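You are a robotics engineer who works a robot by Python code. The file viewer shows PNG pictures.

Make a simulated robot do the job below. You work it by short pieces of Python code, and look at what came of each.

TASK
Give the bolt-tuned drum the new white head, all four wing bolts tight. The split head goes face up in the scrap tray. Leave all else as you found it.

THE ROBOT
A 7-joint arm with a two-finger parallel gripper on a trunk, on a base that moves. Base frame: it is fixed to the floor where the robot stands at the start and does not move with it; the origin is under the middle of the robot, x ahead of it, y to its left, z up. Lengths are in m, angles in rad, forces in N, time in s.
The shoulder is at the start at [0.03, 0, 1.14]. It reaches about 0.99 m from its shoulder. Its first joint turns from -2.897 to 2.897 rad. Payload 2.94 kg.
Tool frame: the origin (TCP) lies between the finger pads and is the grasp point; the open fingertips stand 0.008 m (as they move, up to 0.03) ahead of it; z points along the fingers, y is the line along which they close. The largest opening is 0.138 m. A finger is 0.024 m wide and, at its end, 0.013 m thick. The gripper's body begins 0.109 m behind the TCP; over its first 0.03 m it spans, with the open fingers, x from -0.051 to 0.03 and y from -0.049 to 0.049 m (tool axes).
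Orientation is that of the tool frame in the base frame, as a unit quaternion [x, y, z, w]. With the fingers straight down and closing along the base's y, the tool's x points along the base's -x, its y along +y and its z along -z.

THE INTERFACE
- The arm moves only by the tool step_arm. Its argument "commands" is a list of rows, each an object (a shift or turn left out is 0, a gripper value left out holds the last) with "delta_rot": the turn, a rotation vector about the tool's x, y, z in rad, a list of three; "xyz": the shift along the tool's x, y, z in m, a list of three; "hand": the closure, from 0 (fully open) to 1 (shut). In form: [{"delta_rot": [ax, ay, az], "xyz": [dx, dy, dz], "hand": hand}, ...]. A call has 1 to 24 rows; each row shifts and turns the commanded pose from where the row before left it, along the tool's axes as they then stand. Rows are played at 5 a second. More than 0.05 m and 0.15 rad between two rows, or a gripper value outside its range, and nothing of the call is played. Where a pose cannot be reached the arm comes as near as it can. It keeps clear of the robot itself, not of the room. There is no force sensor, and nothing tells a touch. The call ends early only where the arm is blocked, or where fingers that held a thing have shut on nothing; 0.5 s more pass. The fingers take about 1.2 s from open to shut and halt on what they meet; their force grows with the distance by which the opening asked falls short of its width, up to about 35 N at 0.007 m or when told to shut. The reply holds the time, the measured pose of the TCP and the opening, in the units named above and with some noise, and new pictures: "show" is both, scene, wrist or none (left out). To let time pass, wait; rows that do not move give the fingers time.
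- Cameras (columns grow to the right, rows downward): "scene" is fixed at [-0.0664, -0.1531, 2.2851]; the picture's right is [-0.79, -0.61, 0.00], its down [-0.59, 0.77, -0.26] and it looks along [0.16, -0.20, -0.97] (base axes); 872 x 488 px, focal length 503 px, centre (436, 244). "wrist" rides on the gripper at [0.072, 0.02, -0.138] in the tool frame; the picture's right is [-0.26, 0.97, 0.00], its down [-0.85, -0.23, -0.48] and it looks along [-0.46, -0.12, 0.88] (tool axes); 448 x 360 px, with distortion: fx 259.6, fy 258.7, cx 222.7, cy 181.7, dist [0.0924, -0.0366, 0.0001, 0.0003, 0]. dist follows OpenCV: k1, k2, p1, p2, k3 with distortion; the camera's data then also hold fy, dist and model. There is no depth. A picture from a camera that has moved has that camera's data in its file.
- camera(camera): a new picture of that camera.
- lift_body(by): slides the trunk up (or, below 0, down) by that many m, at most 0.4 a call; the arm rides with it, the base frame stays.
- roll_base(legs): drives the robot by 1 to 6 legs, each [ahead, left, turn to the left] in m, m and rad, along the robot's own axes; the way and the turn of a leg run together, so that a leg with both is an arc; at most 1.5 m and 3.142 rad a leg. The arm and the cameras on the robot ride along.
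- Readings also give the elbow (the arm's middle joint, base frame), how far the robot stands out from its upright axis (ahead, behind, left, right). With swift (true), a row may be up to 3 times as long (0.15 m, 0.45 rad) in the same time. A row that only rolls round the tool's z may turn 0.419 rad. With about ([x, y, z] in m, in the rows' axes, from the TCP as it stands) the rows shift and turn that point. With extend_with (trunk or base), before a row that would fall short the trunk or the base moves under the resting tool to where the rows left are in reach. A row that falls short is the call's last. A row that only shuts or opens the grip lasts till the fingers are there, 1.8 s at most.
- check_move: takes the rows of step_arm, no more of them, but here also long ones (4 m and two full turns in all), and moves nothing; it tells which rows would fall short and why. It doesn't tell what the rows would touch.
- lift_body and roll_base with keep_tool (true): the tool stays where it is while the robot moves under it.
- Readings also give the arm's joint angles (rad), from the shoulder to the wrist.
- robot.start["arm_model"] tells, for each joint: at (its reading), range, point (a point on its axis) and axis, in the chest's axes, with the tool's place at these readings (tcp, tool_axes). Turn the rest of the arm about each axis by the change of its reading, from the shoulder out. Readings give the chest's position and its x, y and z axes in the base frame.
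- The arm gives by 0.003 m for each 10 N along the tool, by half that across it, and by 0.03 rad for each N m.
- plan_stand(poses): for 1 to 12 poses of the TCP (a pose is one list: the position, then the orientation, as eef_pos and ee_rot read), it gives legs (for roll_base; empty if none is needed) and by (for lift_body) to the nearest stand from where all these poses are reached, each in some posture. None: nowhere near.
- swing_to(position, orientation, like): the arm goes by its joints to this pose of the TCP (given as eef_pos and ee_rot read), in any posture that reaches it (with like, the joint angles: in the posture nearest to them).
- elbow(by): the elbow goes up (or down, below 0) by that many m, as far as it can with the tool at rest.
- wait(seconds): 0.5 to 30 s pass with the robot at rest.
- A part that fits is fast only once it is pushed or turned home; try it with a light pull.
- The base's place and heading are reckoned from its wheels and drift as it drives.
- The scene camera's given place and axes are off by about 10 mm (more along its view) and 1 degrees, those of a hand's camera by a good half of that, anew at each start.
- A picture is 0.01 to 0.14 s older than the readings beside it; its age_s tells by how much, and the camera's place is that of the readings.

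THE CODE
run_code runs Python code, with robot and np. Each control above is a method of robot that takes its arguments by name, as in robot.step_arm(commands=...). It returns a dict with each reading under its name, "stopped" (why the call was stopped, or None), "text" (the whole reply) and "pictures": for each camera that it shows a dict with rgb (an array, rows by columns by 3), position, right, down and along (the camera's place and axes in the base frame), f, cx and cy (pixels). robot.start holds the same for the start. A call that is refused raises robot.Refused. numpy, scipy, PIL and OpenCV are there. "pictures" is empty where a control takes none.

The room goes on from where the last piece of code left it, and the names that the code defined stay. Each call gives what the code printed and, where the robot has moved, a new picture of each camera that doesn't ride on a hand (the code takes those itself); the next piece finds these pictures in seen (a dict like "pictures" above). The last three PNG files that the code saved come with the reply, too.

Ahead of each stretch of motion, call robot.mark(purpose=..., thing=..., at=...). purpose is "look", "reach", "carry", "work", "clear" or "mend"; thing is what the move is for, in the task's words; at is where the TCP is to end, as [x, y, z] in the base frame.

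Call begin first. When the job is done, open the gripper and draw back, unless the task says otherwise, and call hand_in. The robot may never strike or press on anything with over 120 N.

Request:
begin()

```text
The code runs in /workdir/runs/start0.
time_s: 0.0
eef_pos: [0.3839, -0.2008, 1.1723]
ee_rot: [0.0, 1.0, 0.0, 0.0]
grip_width: 0.1379
joint angles: [0.103, 0.075, -0.44, 1.751, 0.033, 1.323, -0.55]
elbow: [0.0864, -0.019, 1.498]
trunk travel left (down, up): [-0.36, 0.094]
robot x, y, heading: [-0.0034, -0.0025, -0.001]
stands out: [0.434, 0.283, 0.283, 0.294]
chest position: [0.0002, -0.0001, 1.1398]
chest axes: [[1.0, 0.0, 0.0], [0.0, 1.0, 0.0], [0.0, 0.0, 1.0]]
at 0 s; pictures: scene
```

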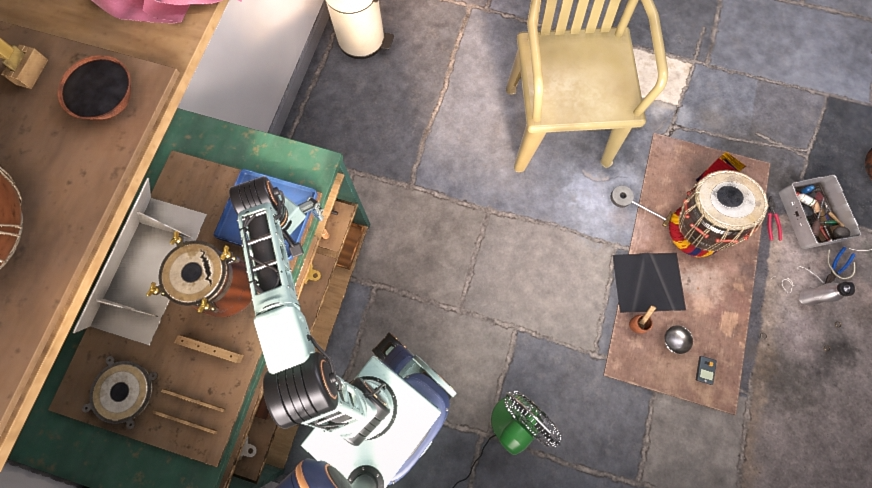

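```python
import numpy as np, cv2
from PIL import Image
print(robot.start.keys())
for k,v in robot.start.items():
    if k not in ('pictures',): print(k, v)
p=robot.start['pictures']['scene']
print({k:v for k,v in p.items() if k!='rgb'})
im=Image.fromarray(p['rgb'])
im.crop((30,130,380,488)).resize((1400,1432),Image.LANCZOS).save('s0.png')
r=robot.camera(camera='wrist')
w=r['pictures']['wrist']
print({k:v for k,v in w.items() if k!='rgb'})
Image.fromarray(w['rgb']).resize((1344,1080),Image.LANCZOS).save('w0.png')
```

```text
dict_keys(['stopped', 'text', 'time_s', 'eef_pos', 'ee_rot', 'grip_width', 'joint angles', 'elbow', 'trunk travel left (down, up)', 'robot x, y, heading', 'stands out', 'chest position', 'chest axes', 'pictures', 'arm_model'])
stopped None
text time_s: 0.0
eef_pos: [0.3839, -0.2008, 1.1723]
ee_rot: [0.0, 1.0, 0.0, 0.0]
grip_width: 0.1379
joint angles: [0.103, 0.075, -0.44, 1.751, 0.033, 1.323, -0.55]
elbow: [0.0864, -0.019, 1.498]
trunk travel left (down, up): [-0.36, 0.094]
robot x, y, heading: [-0.0034, -0.0025, -0.001]
stands out: [0.434, 0.283, 0.283, 0.294]
chest position: [0.0002, -0.0001, 1.1398]
chest axes: [[1.0, 0.0, 0.0], [0.0, 1.0, 0.0], [0.0, 0.0, 1.0]]
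time_s 0.0
eef_pos [0.3839, -0.2008, 1.1723]
ee_rot [0.0, 1.0, 0.0, 0.0]
grip_width 0.1379
joint angles [0.103, 0.075, -0.44, 1.751, 0.033, 1.323, -0.55]
elbow [0.0864, -0.019, 1.498]
trunk travel left (down, up) [-0.36, 0.094]
robot x, y, heading [-0.0034, -0.0025, -0.001]
stands out [0.434, 0.283, 0.283, 0.294]
chest position [0.0002, -0.0001, 1.1398]
chest axes [[1.0, 0.0, 0.0], [0.0, 1.0, 0.0], [0.0, 0.0, 1.0]]
arm_model {'at': [0.10297, 0.07418, -0.44052, 1.75091, 0.03281, 1.32366, -0.55048], 'range': [[-2.86234, 2.86234], [-1.46608, 2.05949], [-2.56563, 2.56563], [0.03491, 2.56563], [-2.86234, 2.86234], [-2.00713, 2.00713], [-3.00197, 3.00197]], 'point': [[0.03, 0.0, -0.14], [0.03, 0.0, 0.0], [0.038, -0.0008, 0.1077], [0.0858, -0.0204, 0.3567], [0.186, -0.0807, 0.3624], [0.3827, -0.2014, 0.3042], [0.3827, -0.2014, 0.2342]], 'axis': [[0.0, 0.0, -1.0], [0.1028, 0.9947, 0.0], [0.0738, -0.0076, 0.9972], [0.516, 0.856, -0.0316], [0.8264, -0.5072, -0.2447], [0.5231, 0.8523, 0.0001], [0.0001, 0.0001, -1.0]], 'slides': [False, False, False, False, False, False, False], 'tcp': [0.3827, -0.2013, 0.0322], 'tool_axes': [[-1.0, 0.0, -0.0001], [0.0, 1.0, 0.0001], [0.0001, 0.0001, -1.0]]}
{'position': array([-0.0664, -0.1531,  2.2851]), 'right': array([-0.7926, -0.6097,  0.    ]), 'down': array([-0.5895,  0.7663, -0.2555]), 'along': array([ 0.1558, -0.2025, -0.9668]), 'f': 503.1, 'cx': 436.0, 'cy': 244.0, 'age_s': 0.11}
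{'position': array([ 0.312 , -0.1824,  1.3104]), 'right': array([2.608e-01, 9.654e-01, 5.000e-04]), 'down': array([ 0.8491, -0.2296,  0.4757]), 'along': array([ 0.4594, -0.1237, -0.8796]), 'f': 259.6, 'cx': 222.7, 'cy': 181.7, 'fy': 258.7, 'dist': array([ 0.0924, -0.0366,  0.0001,  0.0003,  0.    ]), 'model': 'radial', 'age_s': 0.133}
at 0 s; pictures: s0.png, w0.png
```

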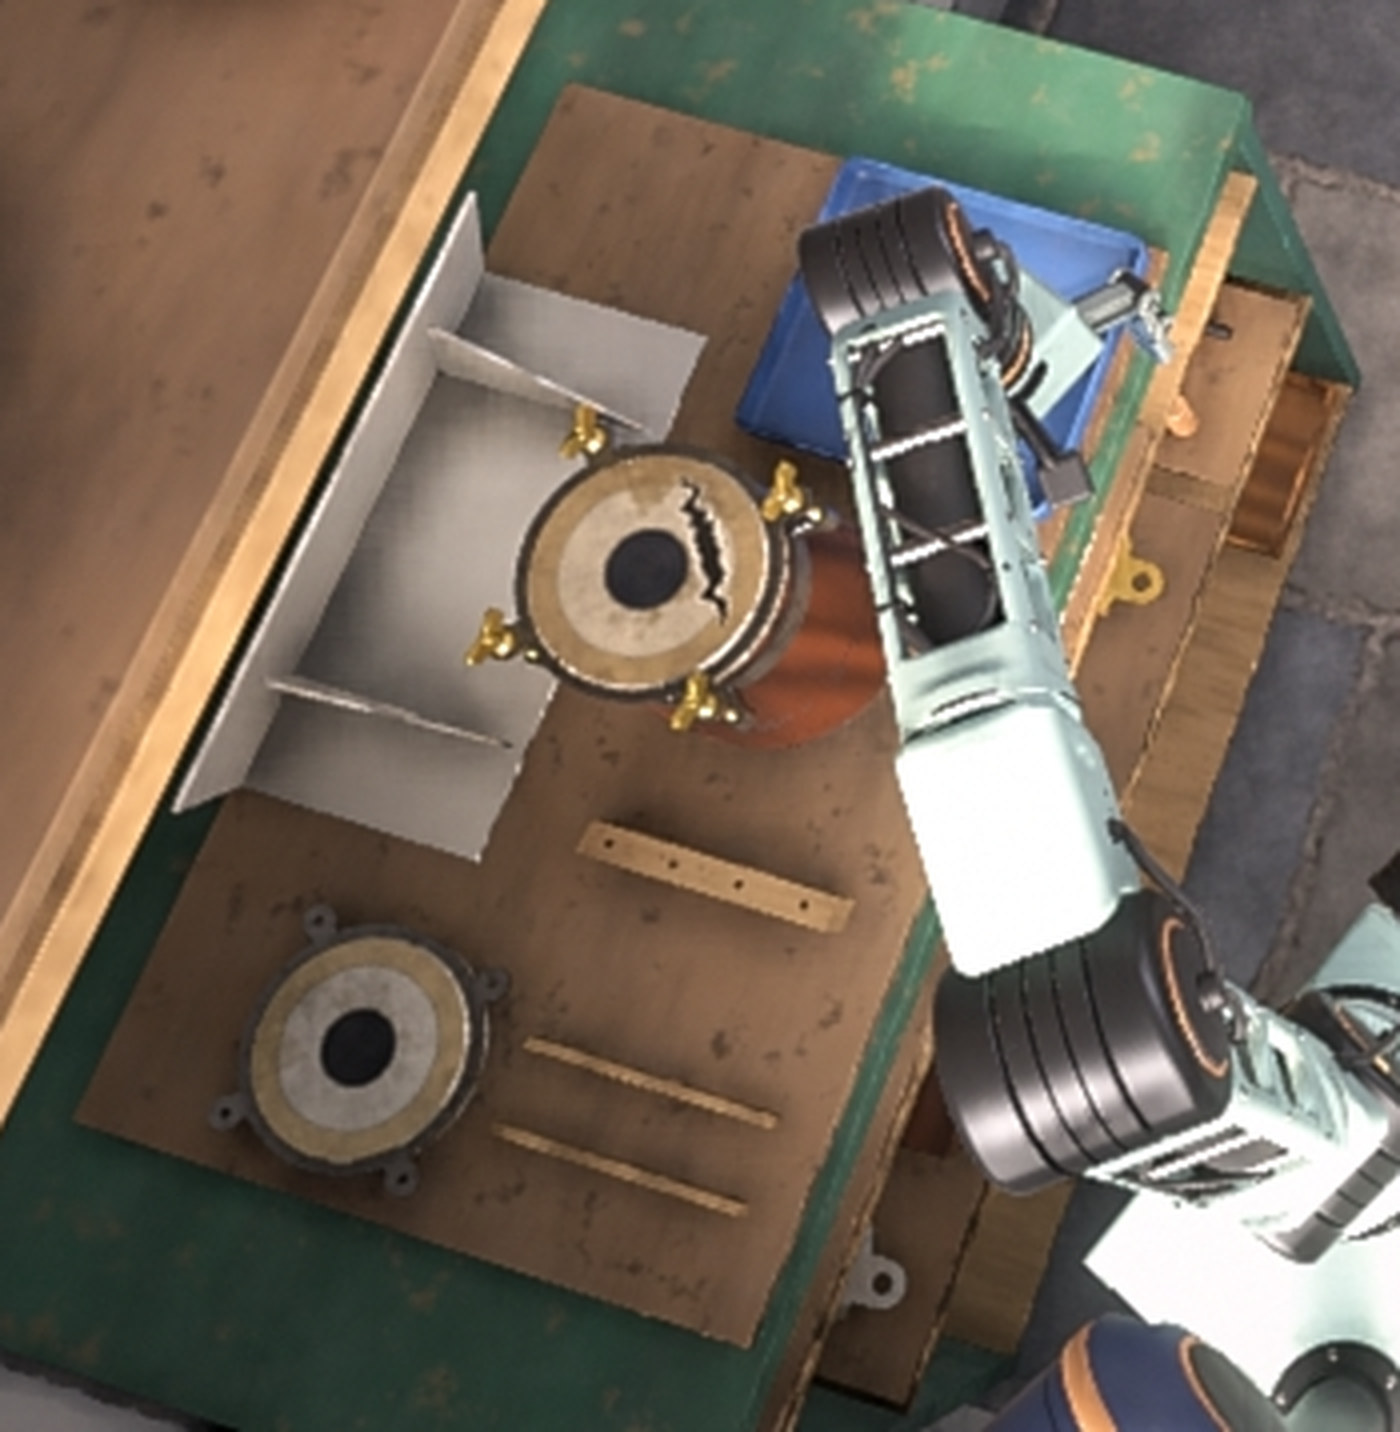

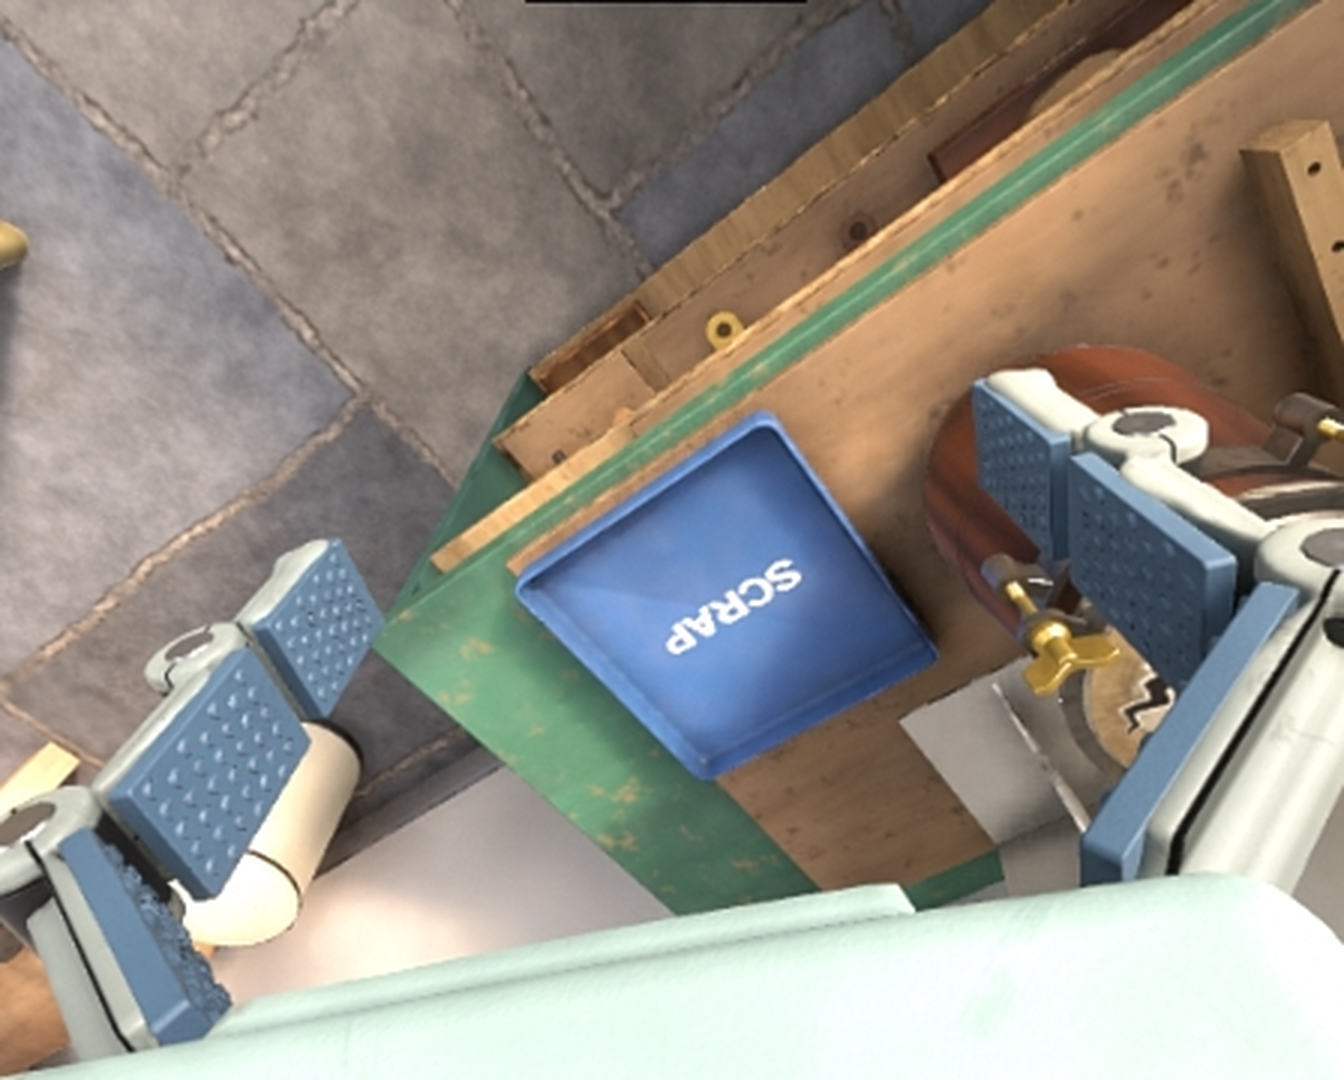

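```python
from scipy.spatial.transform import Rotation as Rot
def grab(cam,n=4):
    ims=[];P=[]
    for i in range(n):
        r=robot.camera(camera=cam); p=r['pictures'][cam]; ims.append(p['rgb'].astype(np.float32));P.append(p)
    q=dict(P[-1]); q['rgb']=np.clip(np.mean(ims,0),0,255).astype(np.uint8)
    for k in ('position','right','down','along'): q[k]=np.mean([np.array(x[k]) for x in P],0)
    q['reading']={k:v for k,v in r.items() if k not in('pictures','text')}
    return q
def K(p): return np.array([[p['f'],0,p['cx']],[0,p.get('fy',p['f']),p['cy']],[0,0,1.]])
def D(p): return np.array(p.get('dist',np.zeros(5)),float)
def RC(p): return np.stack([p['right'],p['down'],p['along']],1)
def ray(p,uv):
    x=cv2.undistortPoints(np.array([[uv]],float),K(p),D(p))[0,0]
    d=RC(p)@np.array([x[0],x[1],1.]); return np.array(p['position']),d/np.linalg.norm(d)
def onz(p,uv,z):
    o,d=ray(p,uv); return o+d*(z-o[2])/d[2]
def proj(p,X):
    X=np.atleast_2d(np.array(X,float)); c=(X-p['position'])@RC(p)
    return cv2.projectPoints(c,np.zeros(3),np.zeros(3),K(p),D(p))[0][:,0]
def tri(obs):
    A=np.zeros((3,3));b=np.zeros(3)
    for p,uv in obs:
        o,d=ray(p,uv);M=np.eye(3)-np.outer(d,d);A+=M;b+=M@o
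    X=np.linalg.solve(A,b)
    return X,[np.round(proj(p,X)[0]-uv,1) for p,uv in obs]
def crop(p,box,s,name,grid=10,pts=None,gam=1.0):
    x0,y0,x1,y1=box
    a=p['rgb'][y0:y1,x0:x1]
    if gam!=1: a=(255*(a/255.)**gam).astype(np.uint8)
    a=cv2.resize(a,None,fx=s,fy=s,interpolation=cv2.INTER_CUBIC).copy()
    if grid:
        for x in range((x0//grid+1)*grid,x1,grid):
            X=int((x-x0+.5)*s); cv2.line(a,(X,0),(X,8),(255,255,0),1); cv2.putText(a,str(x),(X-12,20),0,.38,(255,255,0),1)
            for y in range((y0//grid+1)*grid,y1,grid):
                Y=int((y-y0+.5)*s); cv2.circle(a,(X,Y),1,(0,255,255),-1)
        for y in range((y0//grid+1)*grid,y1,grid):
            Y=int((y-y0+.5)*s); cv2.line(a,(0,Y),(8,Y),(255,255,0),1); cv2.putText(a,str(y),(10,Y+4),0,.38,(255,255,0),1)
    if pts is not None:
        for u,v in pts: cv2.circle(a,(int((u-x0+.5)*s),int((v-y0+.5)*s)),2,(255,0,0),-1)
    Image.fromarray(a).save(name)
np.set_printoptions(precision=4,suppress=True)
S0=grab('scene',8); W0=grab('wrist',6)
print(W0['reading'])
crop(S0,(135,215,265,330),10,'a.png')
crop(S0,(70,320,260,450),7,'b.png',gam=0.7)
crop(W0,(160,20,448,300),5,'c.png',grid=20)
```

```text
{'stopped': None, 'taken': ''}
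at 0 s; pictures: a.png, b.png, c.png
```

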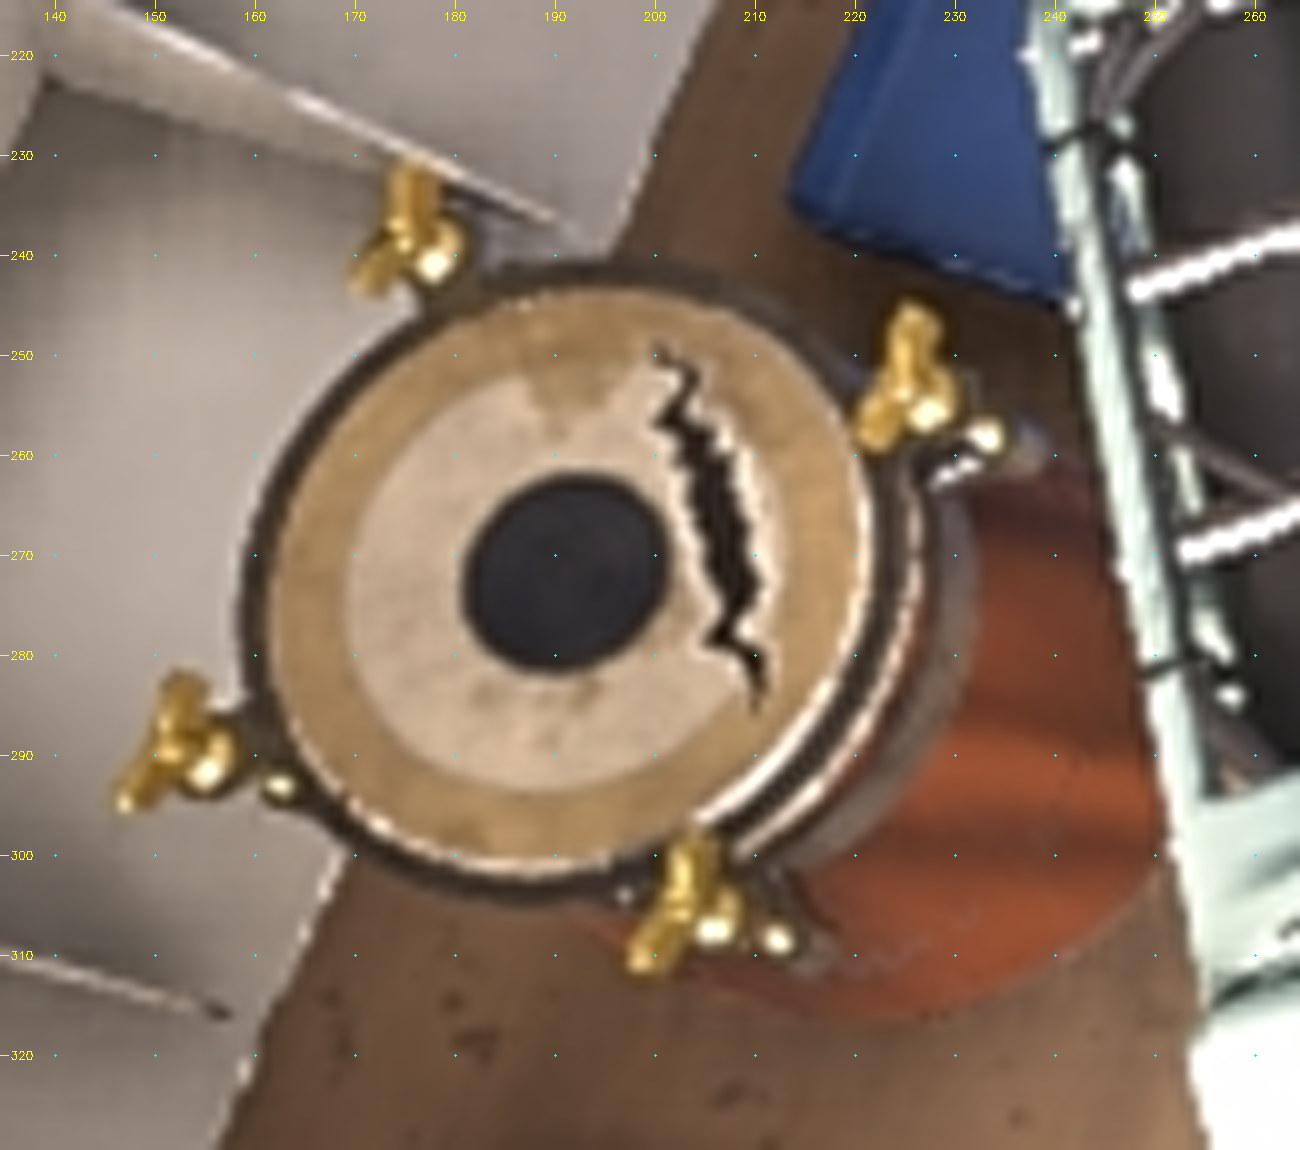

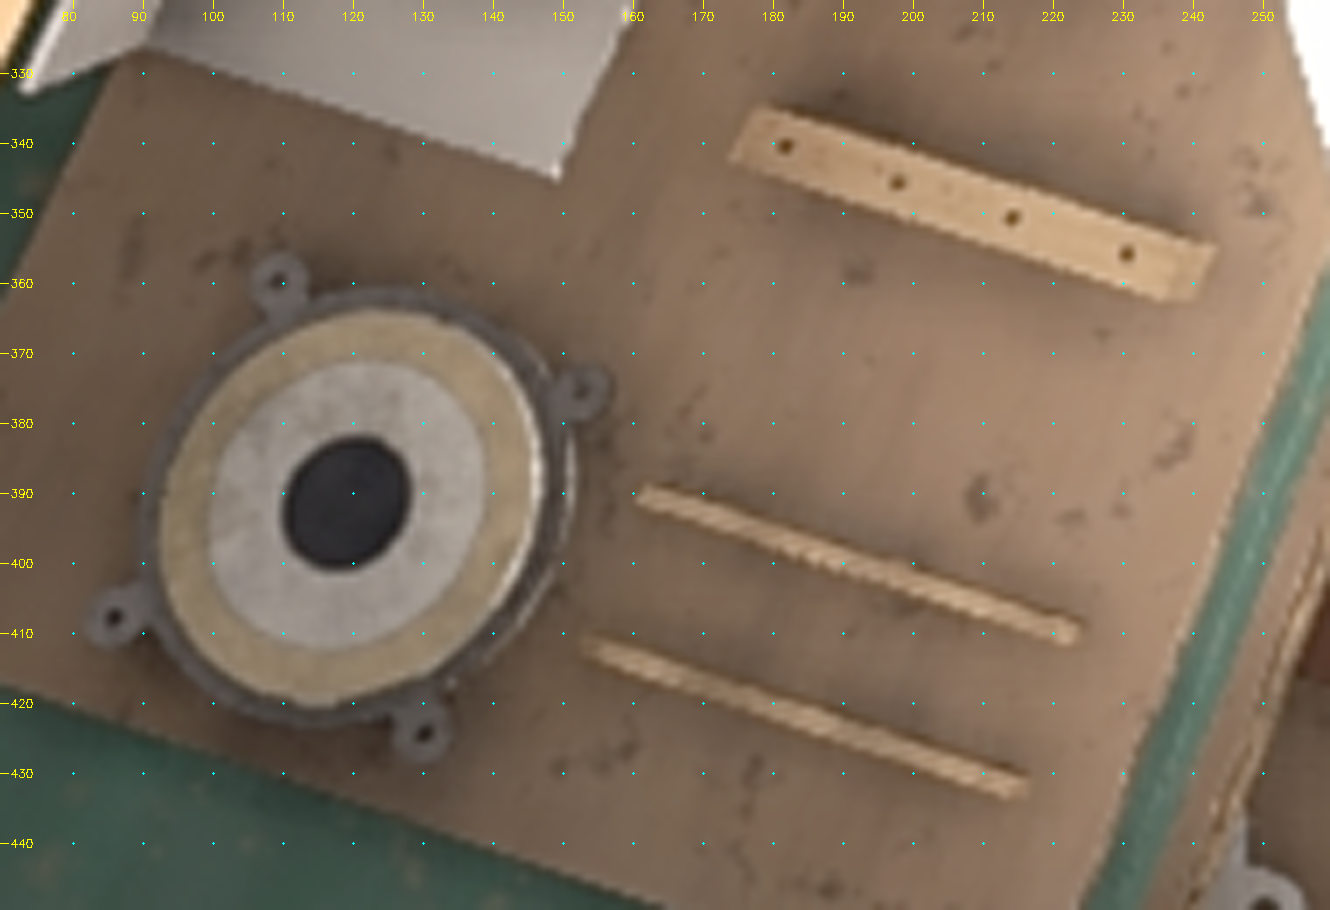

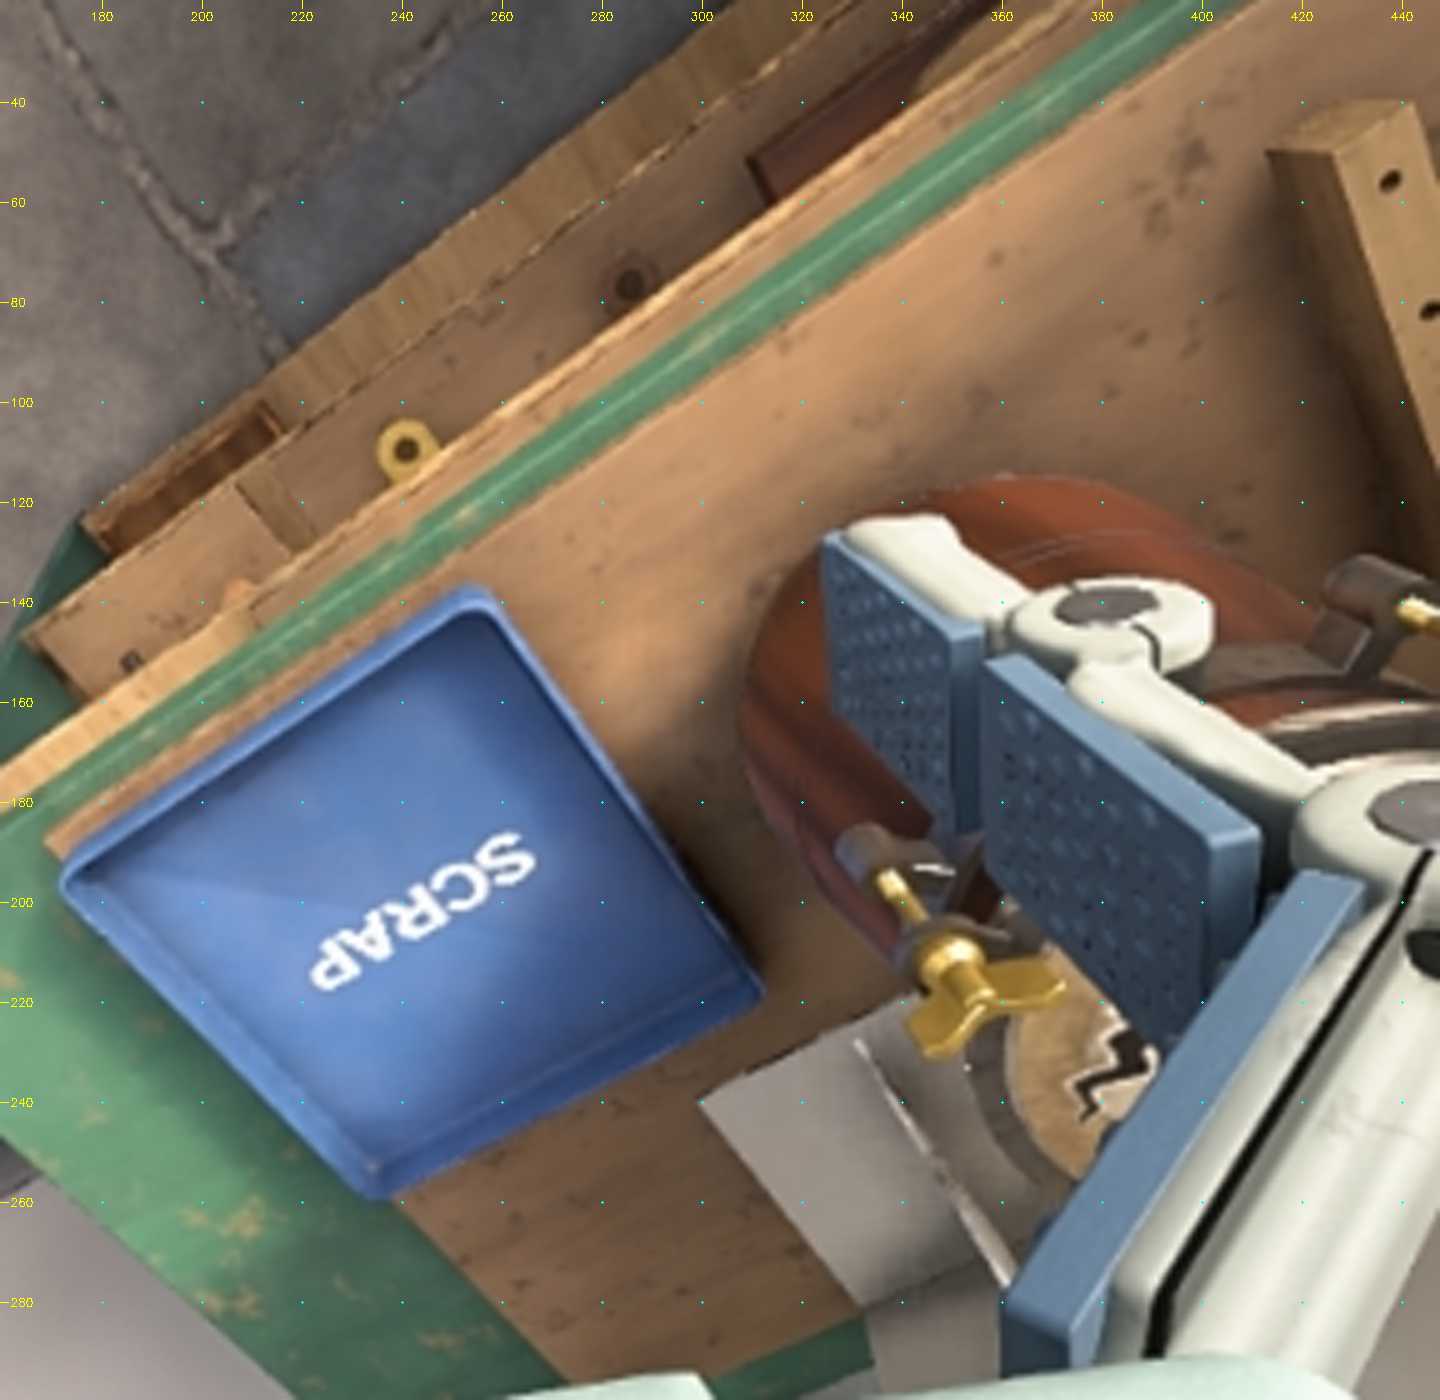

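```python
for nm,a,b in [('hole1',(230.6,355.8),(437.6,55.6)),('hole2',(214.3,350.7),(445.8,81.6)),('tray corner',(213.5,234),(312,218)),('wingtipA',(226,246),(346,230)),('wingtipB',(221.5,258),(372,217)),('hub',(225,253.5),(355,218.5)),('stand corner',(206.3,214),(299.5,239.7)),('split end',(200.3,249.3),(376.5,242.5)),('mat corner',(321.5,193),(168.5,189))]:
    print(nm,*tri([(S0,a),(W0,b)]))
crop(S0,(0,60,380,488),3,'a.png',grid=20,gam=0.8)
crop(S0,(200,140,380,320),7,'b.png',grid=10,gam=0.8)
```

```text
hole1 [0.4377 0.1607 0.8024] [array([0.2, 0.1]), array([0.1, 0.3])]
hole2 [0.4855 0.179  0.8023] [array([0., 0.]), array([-0.,  0.])]
tray corner [ 0.7397 -0.0719  0.7881] [array([-0. ,  0.1]), array([-0.1,  0.1])]
wingtipA [ 0.5566 -0.085   1.0444] [array([ 0.1, -1.3]), array([ 1.8, -1.8])]
wingtipB [ 0.5445 -0.0545  1.0433] [array([-0.2, -1.1]), array([ 1.3, -1.9])]
hub [ 0.5522 -0.0683  1.0308] [array([-0.1, -1.4]), array([ 1.7, -2.2])]
stand corner [ 0.8107 -0.1067  0.7763] [array([ 0.2, -0.5]), array([ 0.5, -0.3])]
split end [ 0.6181 -0.0354  1.0145] [array([-0., -1.]), array([ 1.2, -1.3])]
mat corner [ 0.5575 -0.3743  0.8091] [array([-0.8, -0.4]), array([-0.6, -1. ])]
at 0 s; pictures: a.png, b.png
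```

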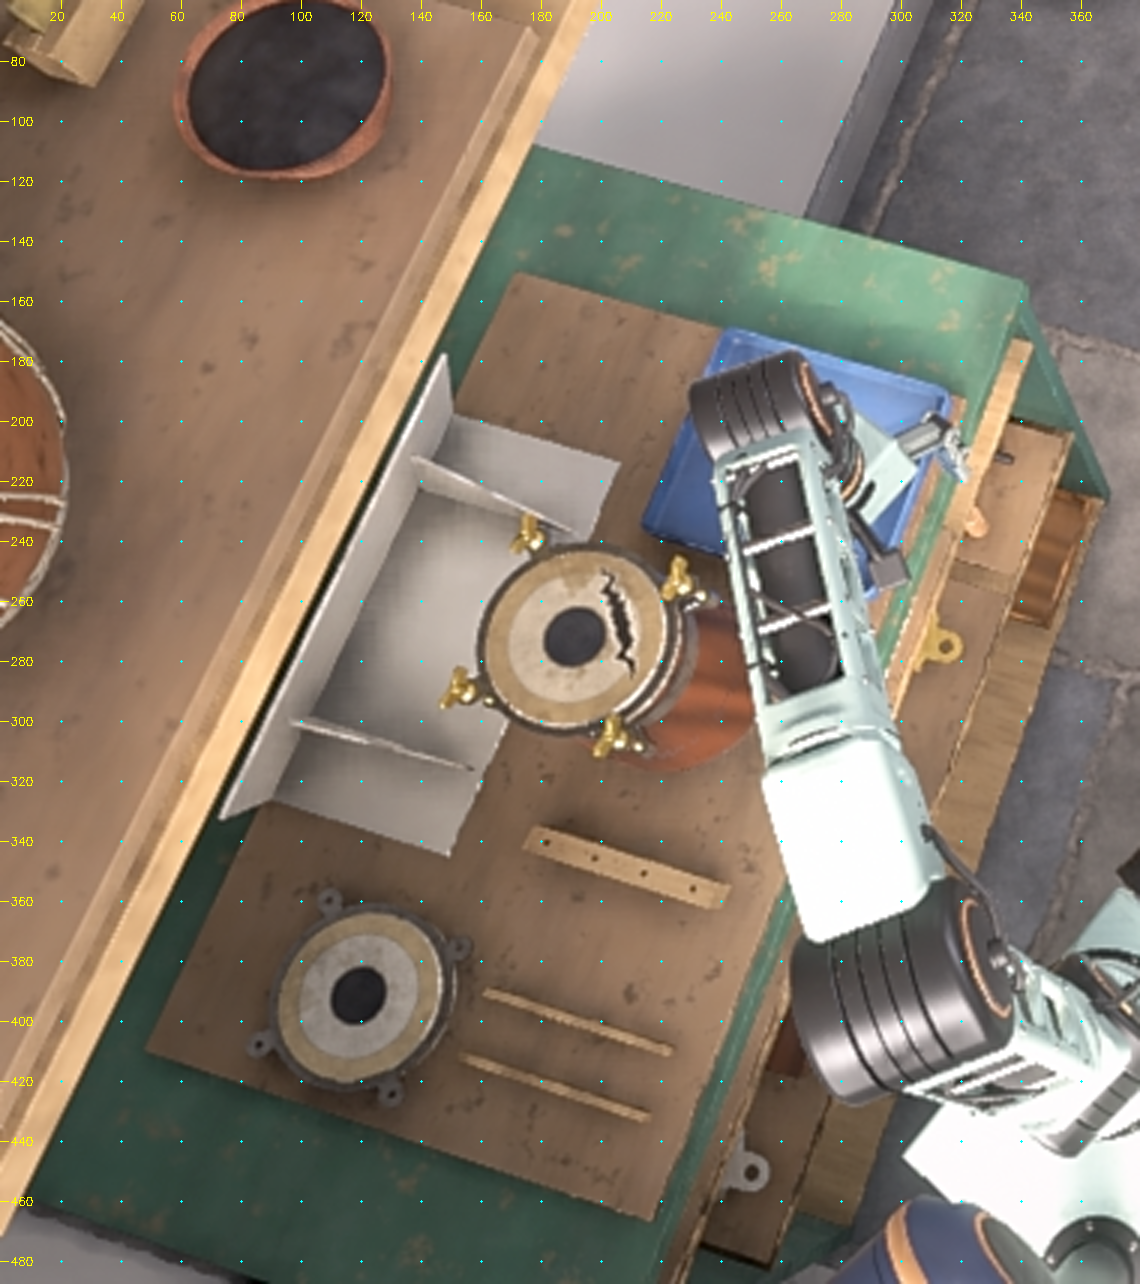

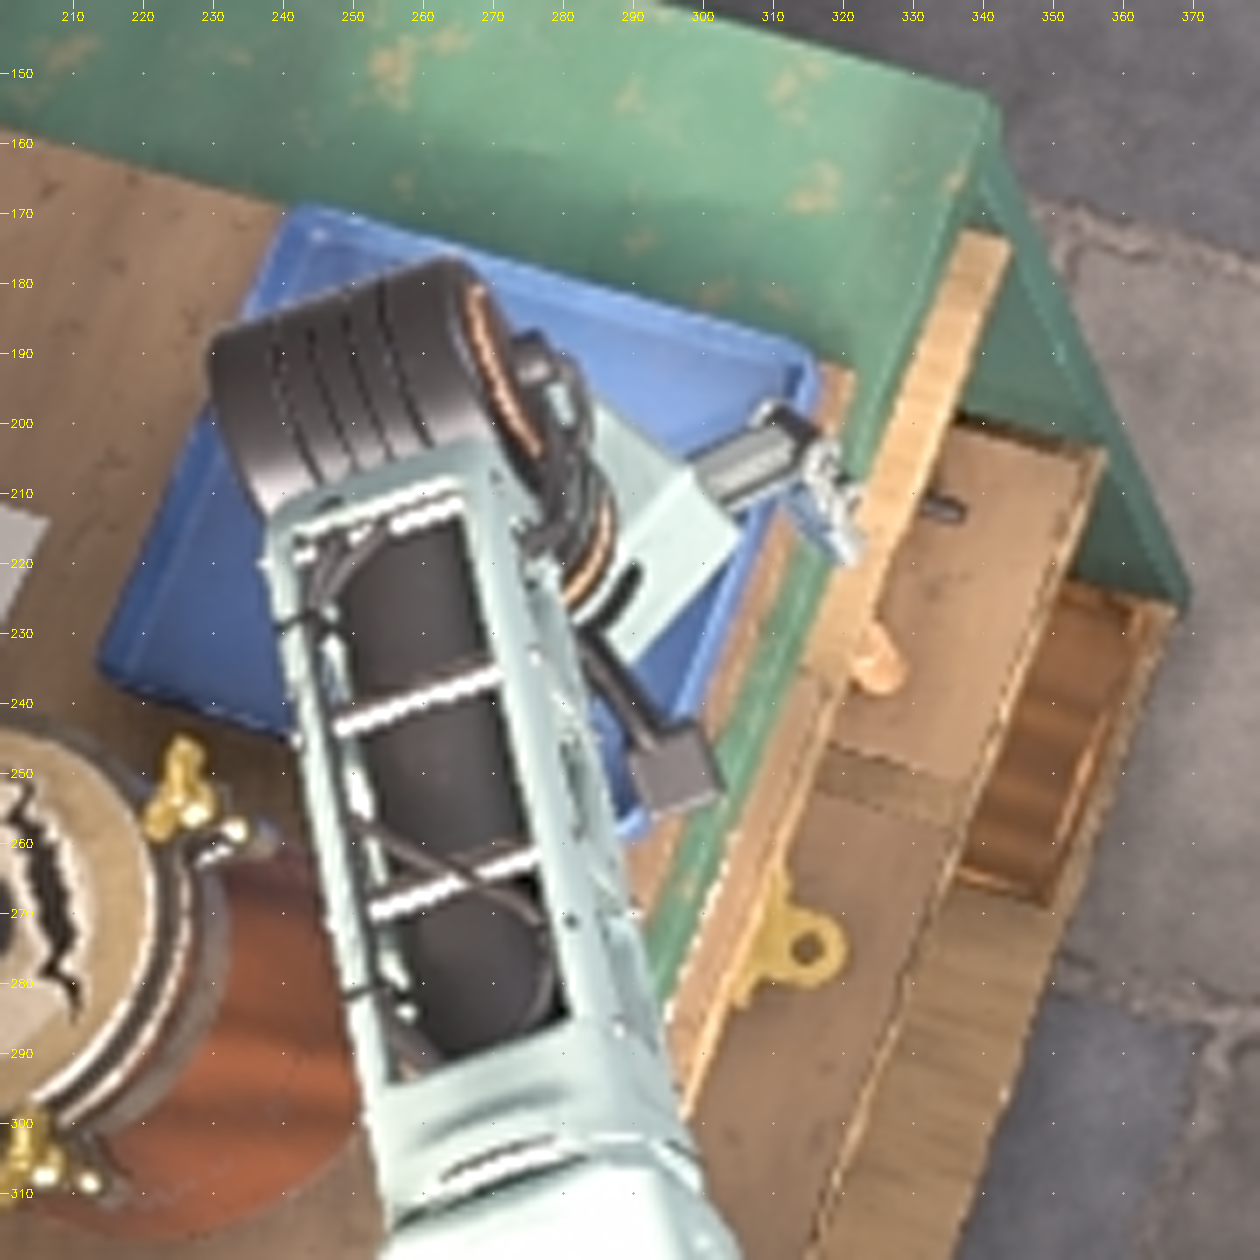

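```python
a=onz(S0,(181.8,340.4),.802);b=onz(S0,(230.6,355.8),.802);print(a,b,np.degrees(np.arctan2(*(a-b)[1::-1])),np.linalg.norm(a-b))
th=np.arctan2(*(a-b)[1::-1]);U=np.array([np.cos(th),np.sin(th),0]);V=np.array([-np.sin(th),np.cos(th),0])
def uvz(X): return np.array([X@U,X@V,X[2]])
for nm,px,z in [('bench corner',(341,153),.76),('bench edge',(178,108),.76),('bench l',(12,463),.76),('mat',(172.5,150),.76),('mat',(48.5,409),.76),('mat',(217.5,465.5),.76),('mat',(321.5,193),.76),('stand',(206.3,214),.765),('stand',(149.5,345),.765),('stand',(90,326),.765),
  ('boltA',(225,253.5),1.03),('boltB',(202.5,305.2),1.03),('boltC',(151.8,289),1.03),('boltD',(175,238),1.03),('old centre',(191,271.8),1.012),('new centre',(119,391.5),.80),('ear',(109.3,359.5),.79),('ear',(152.7,375.2),.79),('ear',(130,424.3),.79),('ear',(86,407.7),.79),
  ('tray',(213.5,234),.788),('tray',(242,168.5),.788),('tray',(316.5,189.5),.788),('tray',(290.5,260),.788),('rail',(161,390),.77),('rail',(223.5,410),.77),('rail',(153,412),.77),('rail',(216,432),.77)]:
    X=onz(S0,px,z);print(nm,X,uvz(X))
for z in (1.2,1.3,1.4,1.5,1.6,1.7,1.8):
    print(z,uvz(onz(S0,(198,60),z)),uvz(onz(S0,(0,470),z)))
Image.fromarray(S0['rgb']).resize((1744,976),Image.LANCZOS).save('a.png')
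crop(W0,(0,120,448,360),3,'c.png',grid=20)
```

```text
[0.5809 0.2154 0.802 ] [0.4384 0.1609 0.802 ] 20.937965511327587 0.1525612744512259
bench corner [ 0.6163 -0.5275  0.76  ] [ 0.3871 -0.7129  0.76  ]
bench edge [ 1.1595 -0.3179  0.76  ] [ 0.9694 -0.7112  0.76  ]
bench l [0.736  0.7593 0.76  ] [0.9587 0.4461 0.76  ]
mat [ 1.0638 -0.1968  0.76  ] [ 0.9232 -0.564   0.76  ]
mat [0.7653 0.5995 0.76  ] [0.929  0.2864 0.76  ]
mat [0.2734 0.4117 0.76  ] [0.4025 0.2868 0.76  ]
mat [ 0.5754 -0.3823  0.76  ] [ 0.4008 -0.5627  0.76  ]
stand [ 0.8167 -0.1049  0.765 ] [ 0.7253 -0.3898  0.765 ]
stand [0.6634 0.2927 0.765 ] [0.7242 0.0362 0.765 ]
stand [0.8453 0.362  0.765 ] [0.9188 0.036  0.765 ]
boltA [ 0.5499 -0.0657  1.03  ] [ 0.4901 -0.2578  1.03  ]
boltB [0.5021 0.0654 1.03  ] [ 0.4923 -0.1184  1.03  ]
boltC [0.6321 0.1138 1.03  ] [ 0.6311 -0.1196  1.03  ]
boltD [ 0.6811 -0.0168  1.03  ] [ 0.6302 -0.2591  1.03  ]
old centre [0.5945 0.0244 1.012 ] [ 0.5639 -0.1897  1.012 ]
new centre [0.6213 0.4262 0.8   ] [0.7326 0.176  0.8   ]
ear [0.7139 0.3854 0.79  ] [0.8044 0.1049 0.79  ]
ear [0.5823 0.3398 0.79  ] [0.6653 0.1092 0.79  ]
ear [0.5363 0.4727 0.79  ] [0.6698 0.2498 0.79  ]
ear [0.6675 0.5176 0.79  ] [0.8084 0.2449 0.79  ]
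tray [ 0.74   -0.0723  0.788 ] [ 0.6653 -0.332   0.788 ]
tray [ 0.8203 -0.286   0.788 ] [ 0.6639 -0.5602  0.788 ]
tray [ 0.5839 -0.3774  0.788 ] [ 0.4105 -0.5611  0.788 ]
tray [ 0.4961 -0.1559  0.788 ] [ 0.4076 -0.3228  0.788 ]
rail [0.542  0.3609 0.77  ] [0.6351 0.1434 0.77  ]
rail [0.3604 0.2907 0.77  ] [0.4404 0.1427 0.77  ]
rail [0.5165 0.4177 0.77  ] [0.6317 0.2055 0.77  ]
rail [0.336  0.3468 0.77  ] [0.4377 0.2038 0.77  ]
1.2 [ 0.6631 -0.6761  1.2   ] [0.665  0.3015 1.2   ]
1.3 [ 0.5912 -0.6248  1.3   ] [0.593  0.2627 1.3   ]
1.4 [ 0.5193 -0.5735  1.4   ] [0.5209 0.2239 1.4   ]
1.5 [ 0.4475 -0.5222  1.5   ] [0.4489 0.1851 1.5   ]
1.6 [ 0.3756 -0.4709  1.6   ] [0.3768 0.1464 1.6   ]
1.7 [ 0.3037 -0.4195  1.7   ] [0.3048 0.1076 1.7   ]
1.8 [ 0.2319 -0.3682  1.8   ] [0.2327 0.0688 1.8   ]
at 0 s; pictures: a.png, c.png
```

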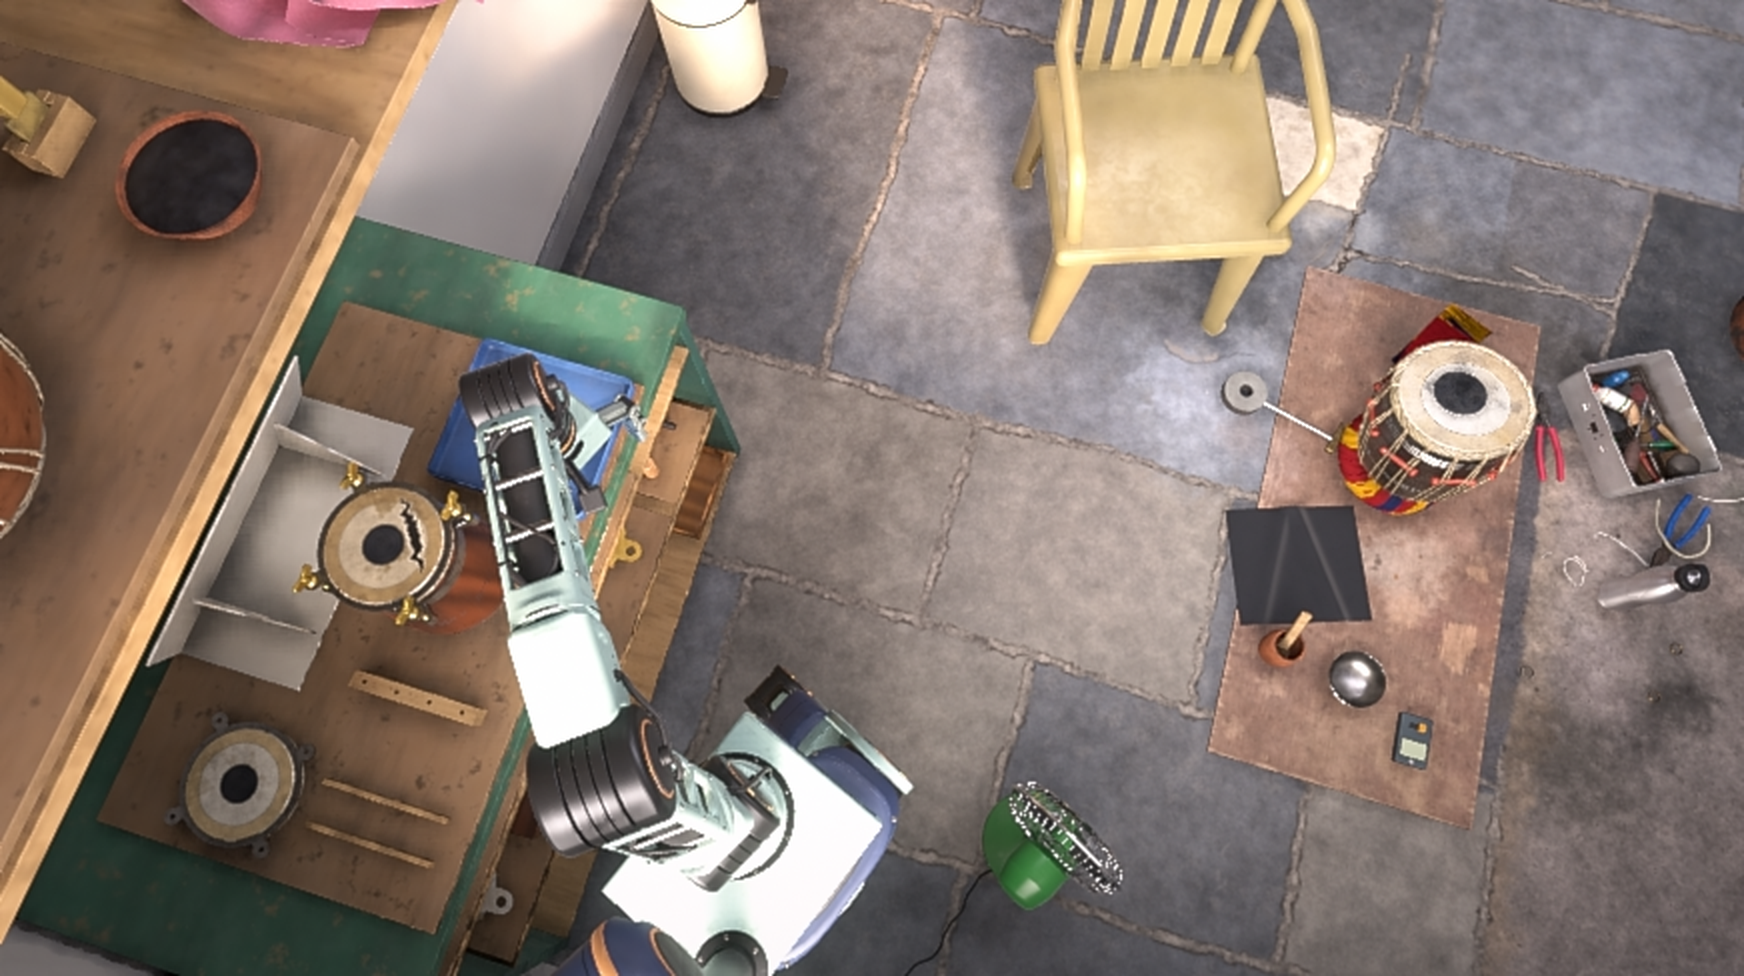

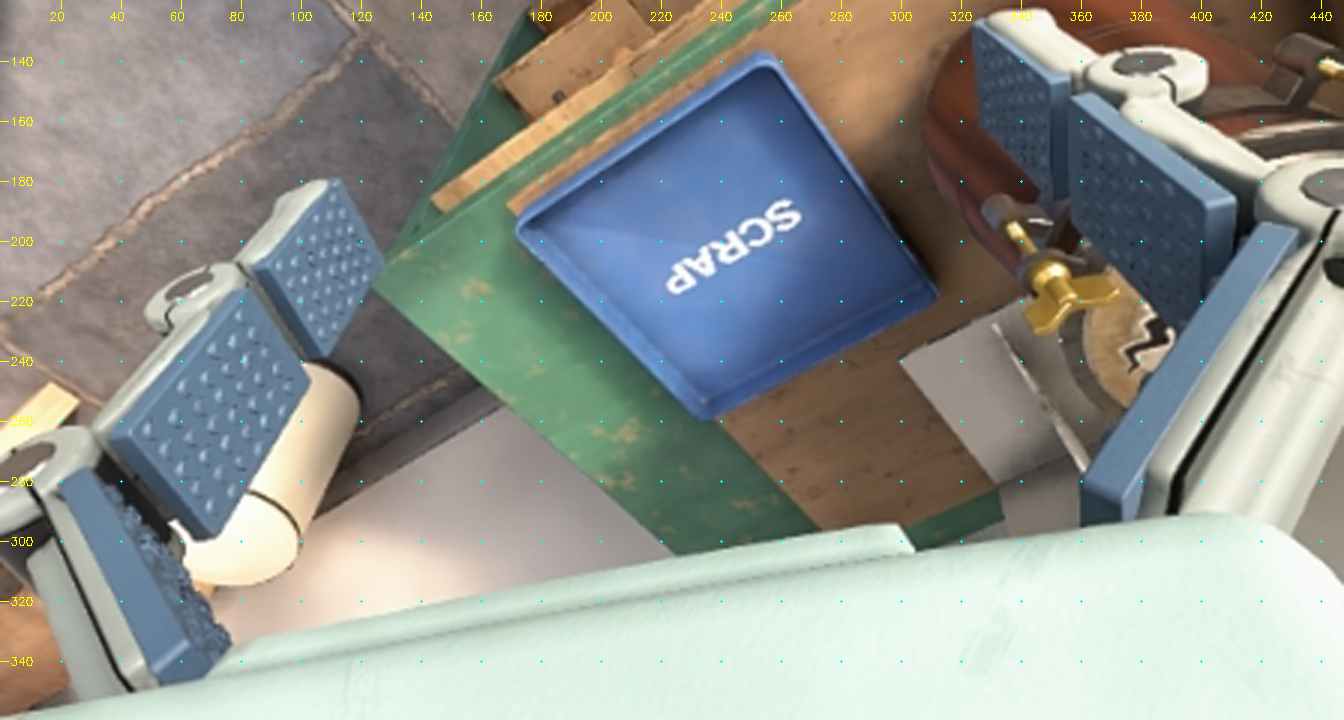

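```python
def Xof(u,v,z): return U*u+V*v+np.array([0,0,z])
def rect(p,u0,u1,v0,v1,z,name=None,res=0.00025,step=0.01,gam=0.8):
    # top view: picture up = +u, picture left = +v
    us=np.arange(u1,u0,-res);vs=np.arange(v1,v0,-res)
    VV,UU=np.meshgrid(vs,us)
    X=UU[...,None]*U+VV[...,None]*V+np.array([0,0,z])
    c=(X.reshape(-1,3)-p['position'])@RC(p)
    x=c[:,0]/c[:,2];y=c[:,1]/c[:,2];d=D(p);r2=x*x+y*y;k=1+d[0]*r2+d[1]*r2*r2
    xd=x*k+2*d[2]*x*y+d[3]*(r2+2*x*x);yd=y*k+d[2]*(r2+2*y*y)+2*d[3]*x*y
    Kk=K(p);mx=(Kk[0,0]*xd+Kk[0,2]);my=(Kk[1,1]*yd+Kk[1,2]);bad=(c[:,2]<=0)|(r2>2);mx[bad]=-9
    a=cv2.remap(p['rgb'],mx.reshape(UU.shape).astype(np.float32),my.reshape(UU.shape).astype(np.float32),cv2.INTER_CUBIC)
    a=(255*(a/255.)**gam).astype(np.uint8)
    if step:
        for u in np.arange(np.ceil(u0/step)*step,u1,step):
            Y=int(round((u1-u)/res));cv2.putText(a,'%.3f'%u,(0,Y+4),0,.36,(255,255,0),1)
            for v in np.arange(np.ceil(v0/step)*step,v1,step): cv2.circle(a,(int(round((v1-v)/res)),Y),1,(0,255,255),-1)
        for i,v in enumerate(np.arange(np.ceil(v0/step)*step,v1,step)):
            cv2.putText(a,'%.3f'%v,(int(round((v1-v)/res))-18,12+12*(i%2)),0,.36,(255,255,0),1)
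    if name: Image.fromarray(a).save(name)
    return a
rect(S0,.43,.70,-.32,-.05,1.012,'a.png');rect(S0,.60,.87,.04,.31,.79,'b.png',gam=.6);
print(uvz(onz(W0,(224,305),.76)))
for px in [(148,178),(73,333),(137.5,211.5),(97,300)]:
    for z in (.8,.85,.9,.95,1.0): print(px,uvz(onz(S0,px,z)))
```

```text
[ 0.8297 -0.7159  0.76  ]
(148, 178) [ 0.9302 -0.4415  0.8   ]
(148, 178) [ 0.895  -0.4306  0.85  ]
(148, 178) [ 0.8597 -0.4198  0.9   ]
(148, 178) [ 0.8245 -0.4089  0.95  ]
(148, 178) [ 0.7892 -0.3981  1.    ]
(73, 333) [0.9333 0.065  0.8   ]
(73, 333) [0.8979 0.0588 0.85  ]
(73, 333) [0.8626 0.0526 0.9   ]
(73, 333) [0.8272 0.0464 0.95  ]
(73, 333) [0.7919 0.0402 1.    ]
(137.5, 211.5) [ 0.9139 -0.33    0.8   ]
(137.5, 211.5) [ 0.8792 -0.3229  0.85  ]
(137.5, 211.5) [ 0.8445 -0.3158  0.9   ]
(137.5, 211.5) [ 0.8098 -0.3087  0.95  ]
(137.5, 211.5) [ 0.7751 -0.3016  1.    ]
(97, 300) [ 0.9099 -0.0429  0.8   ]
(97, 300) [ 0.8753 -0.0455  0.85  ]
(97, 300) [ 0.8407 -0.0481  0.9   ]
(97, 300) [ 0.8062 -0.0506  0.95  ]
(97, 300) [ 0.7716 -0.0532  1.    ]
at 0 s; pictures: a.png, b.png
```

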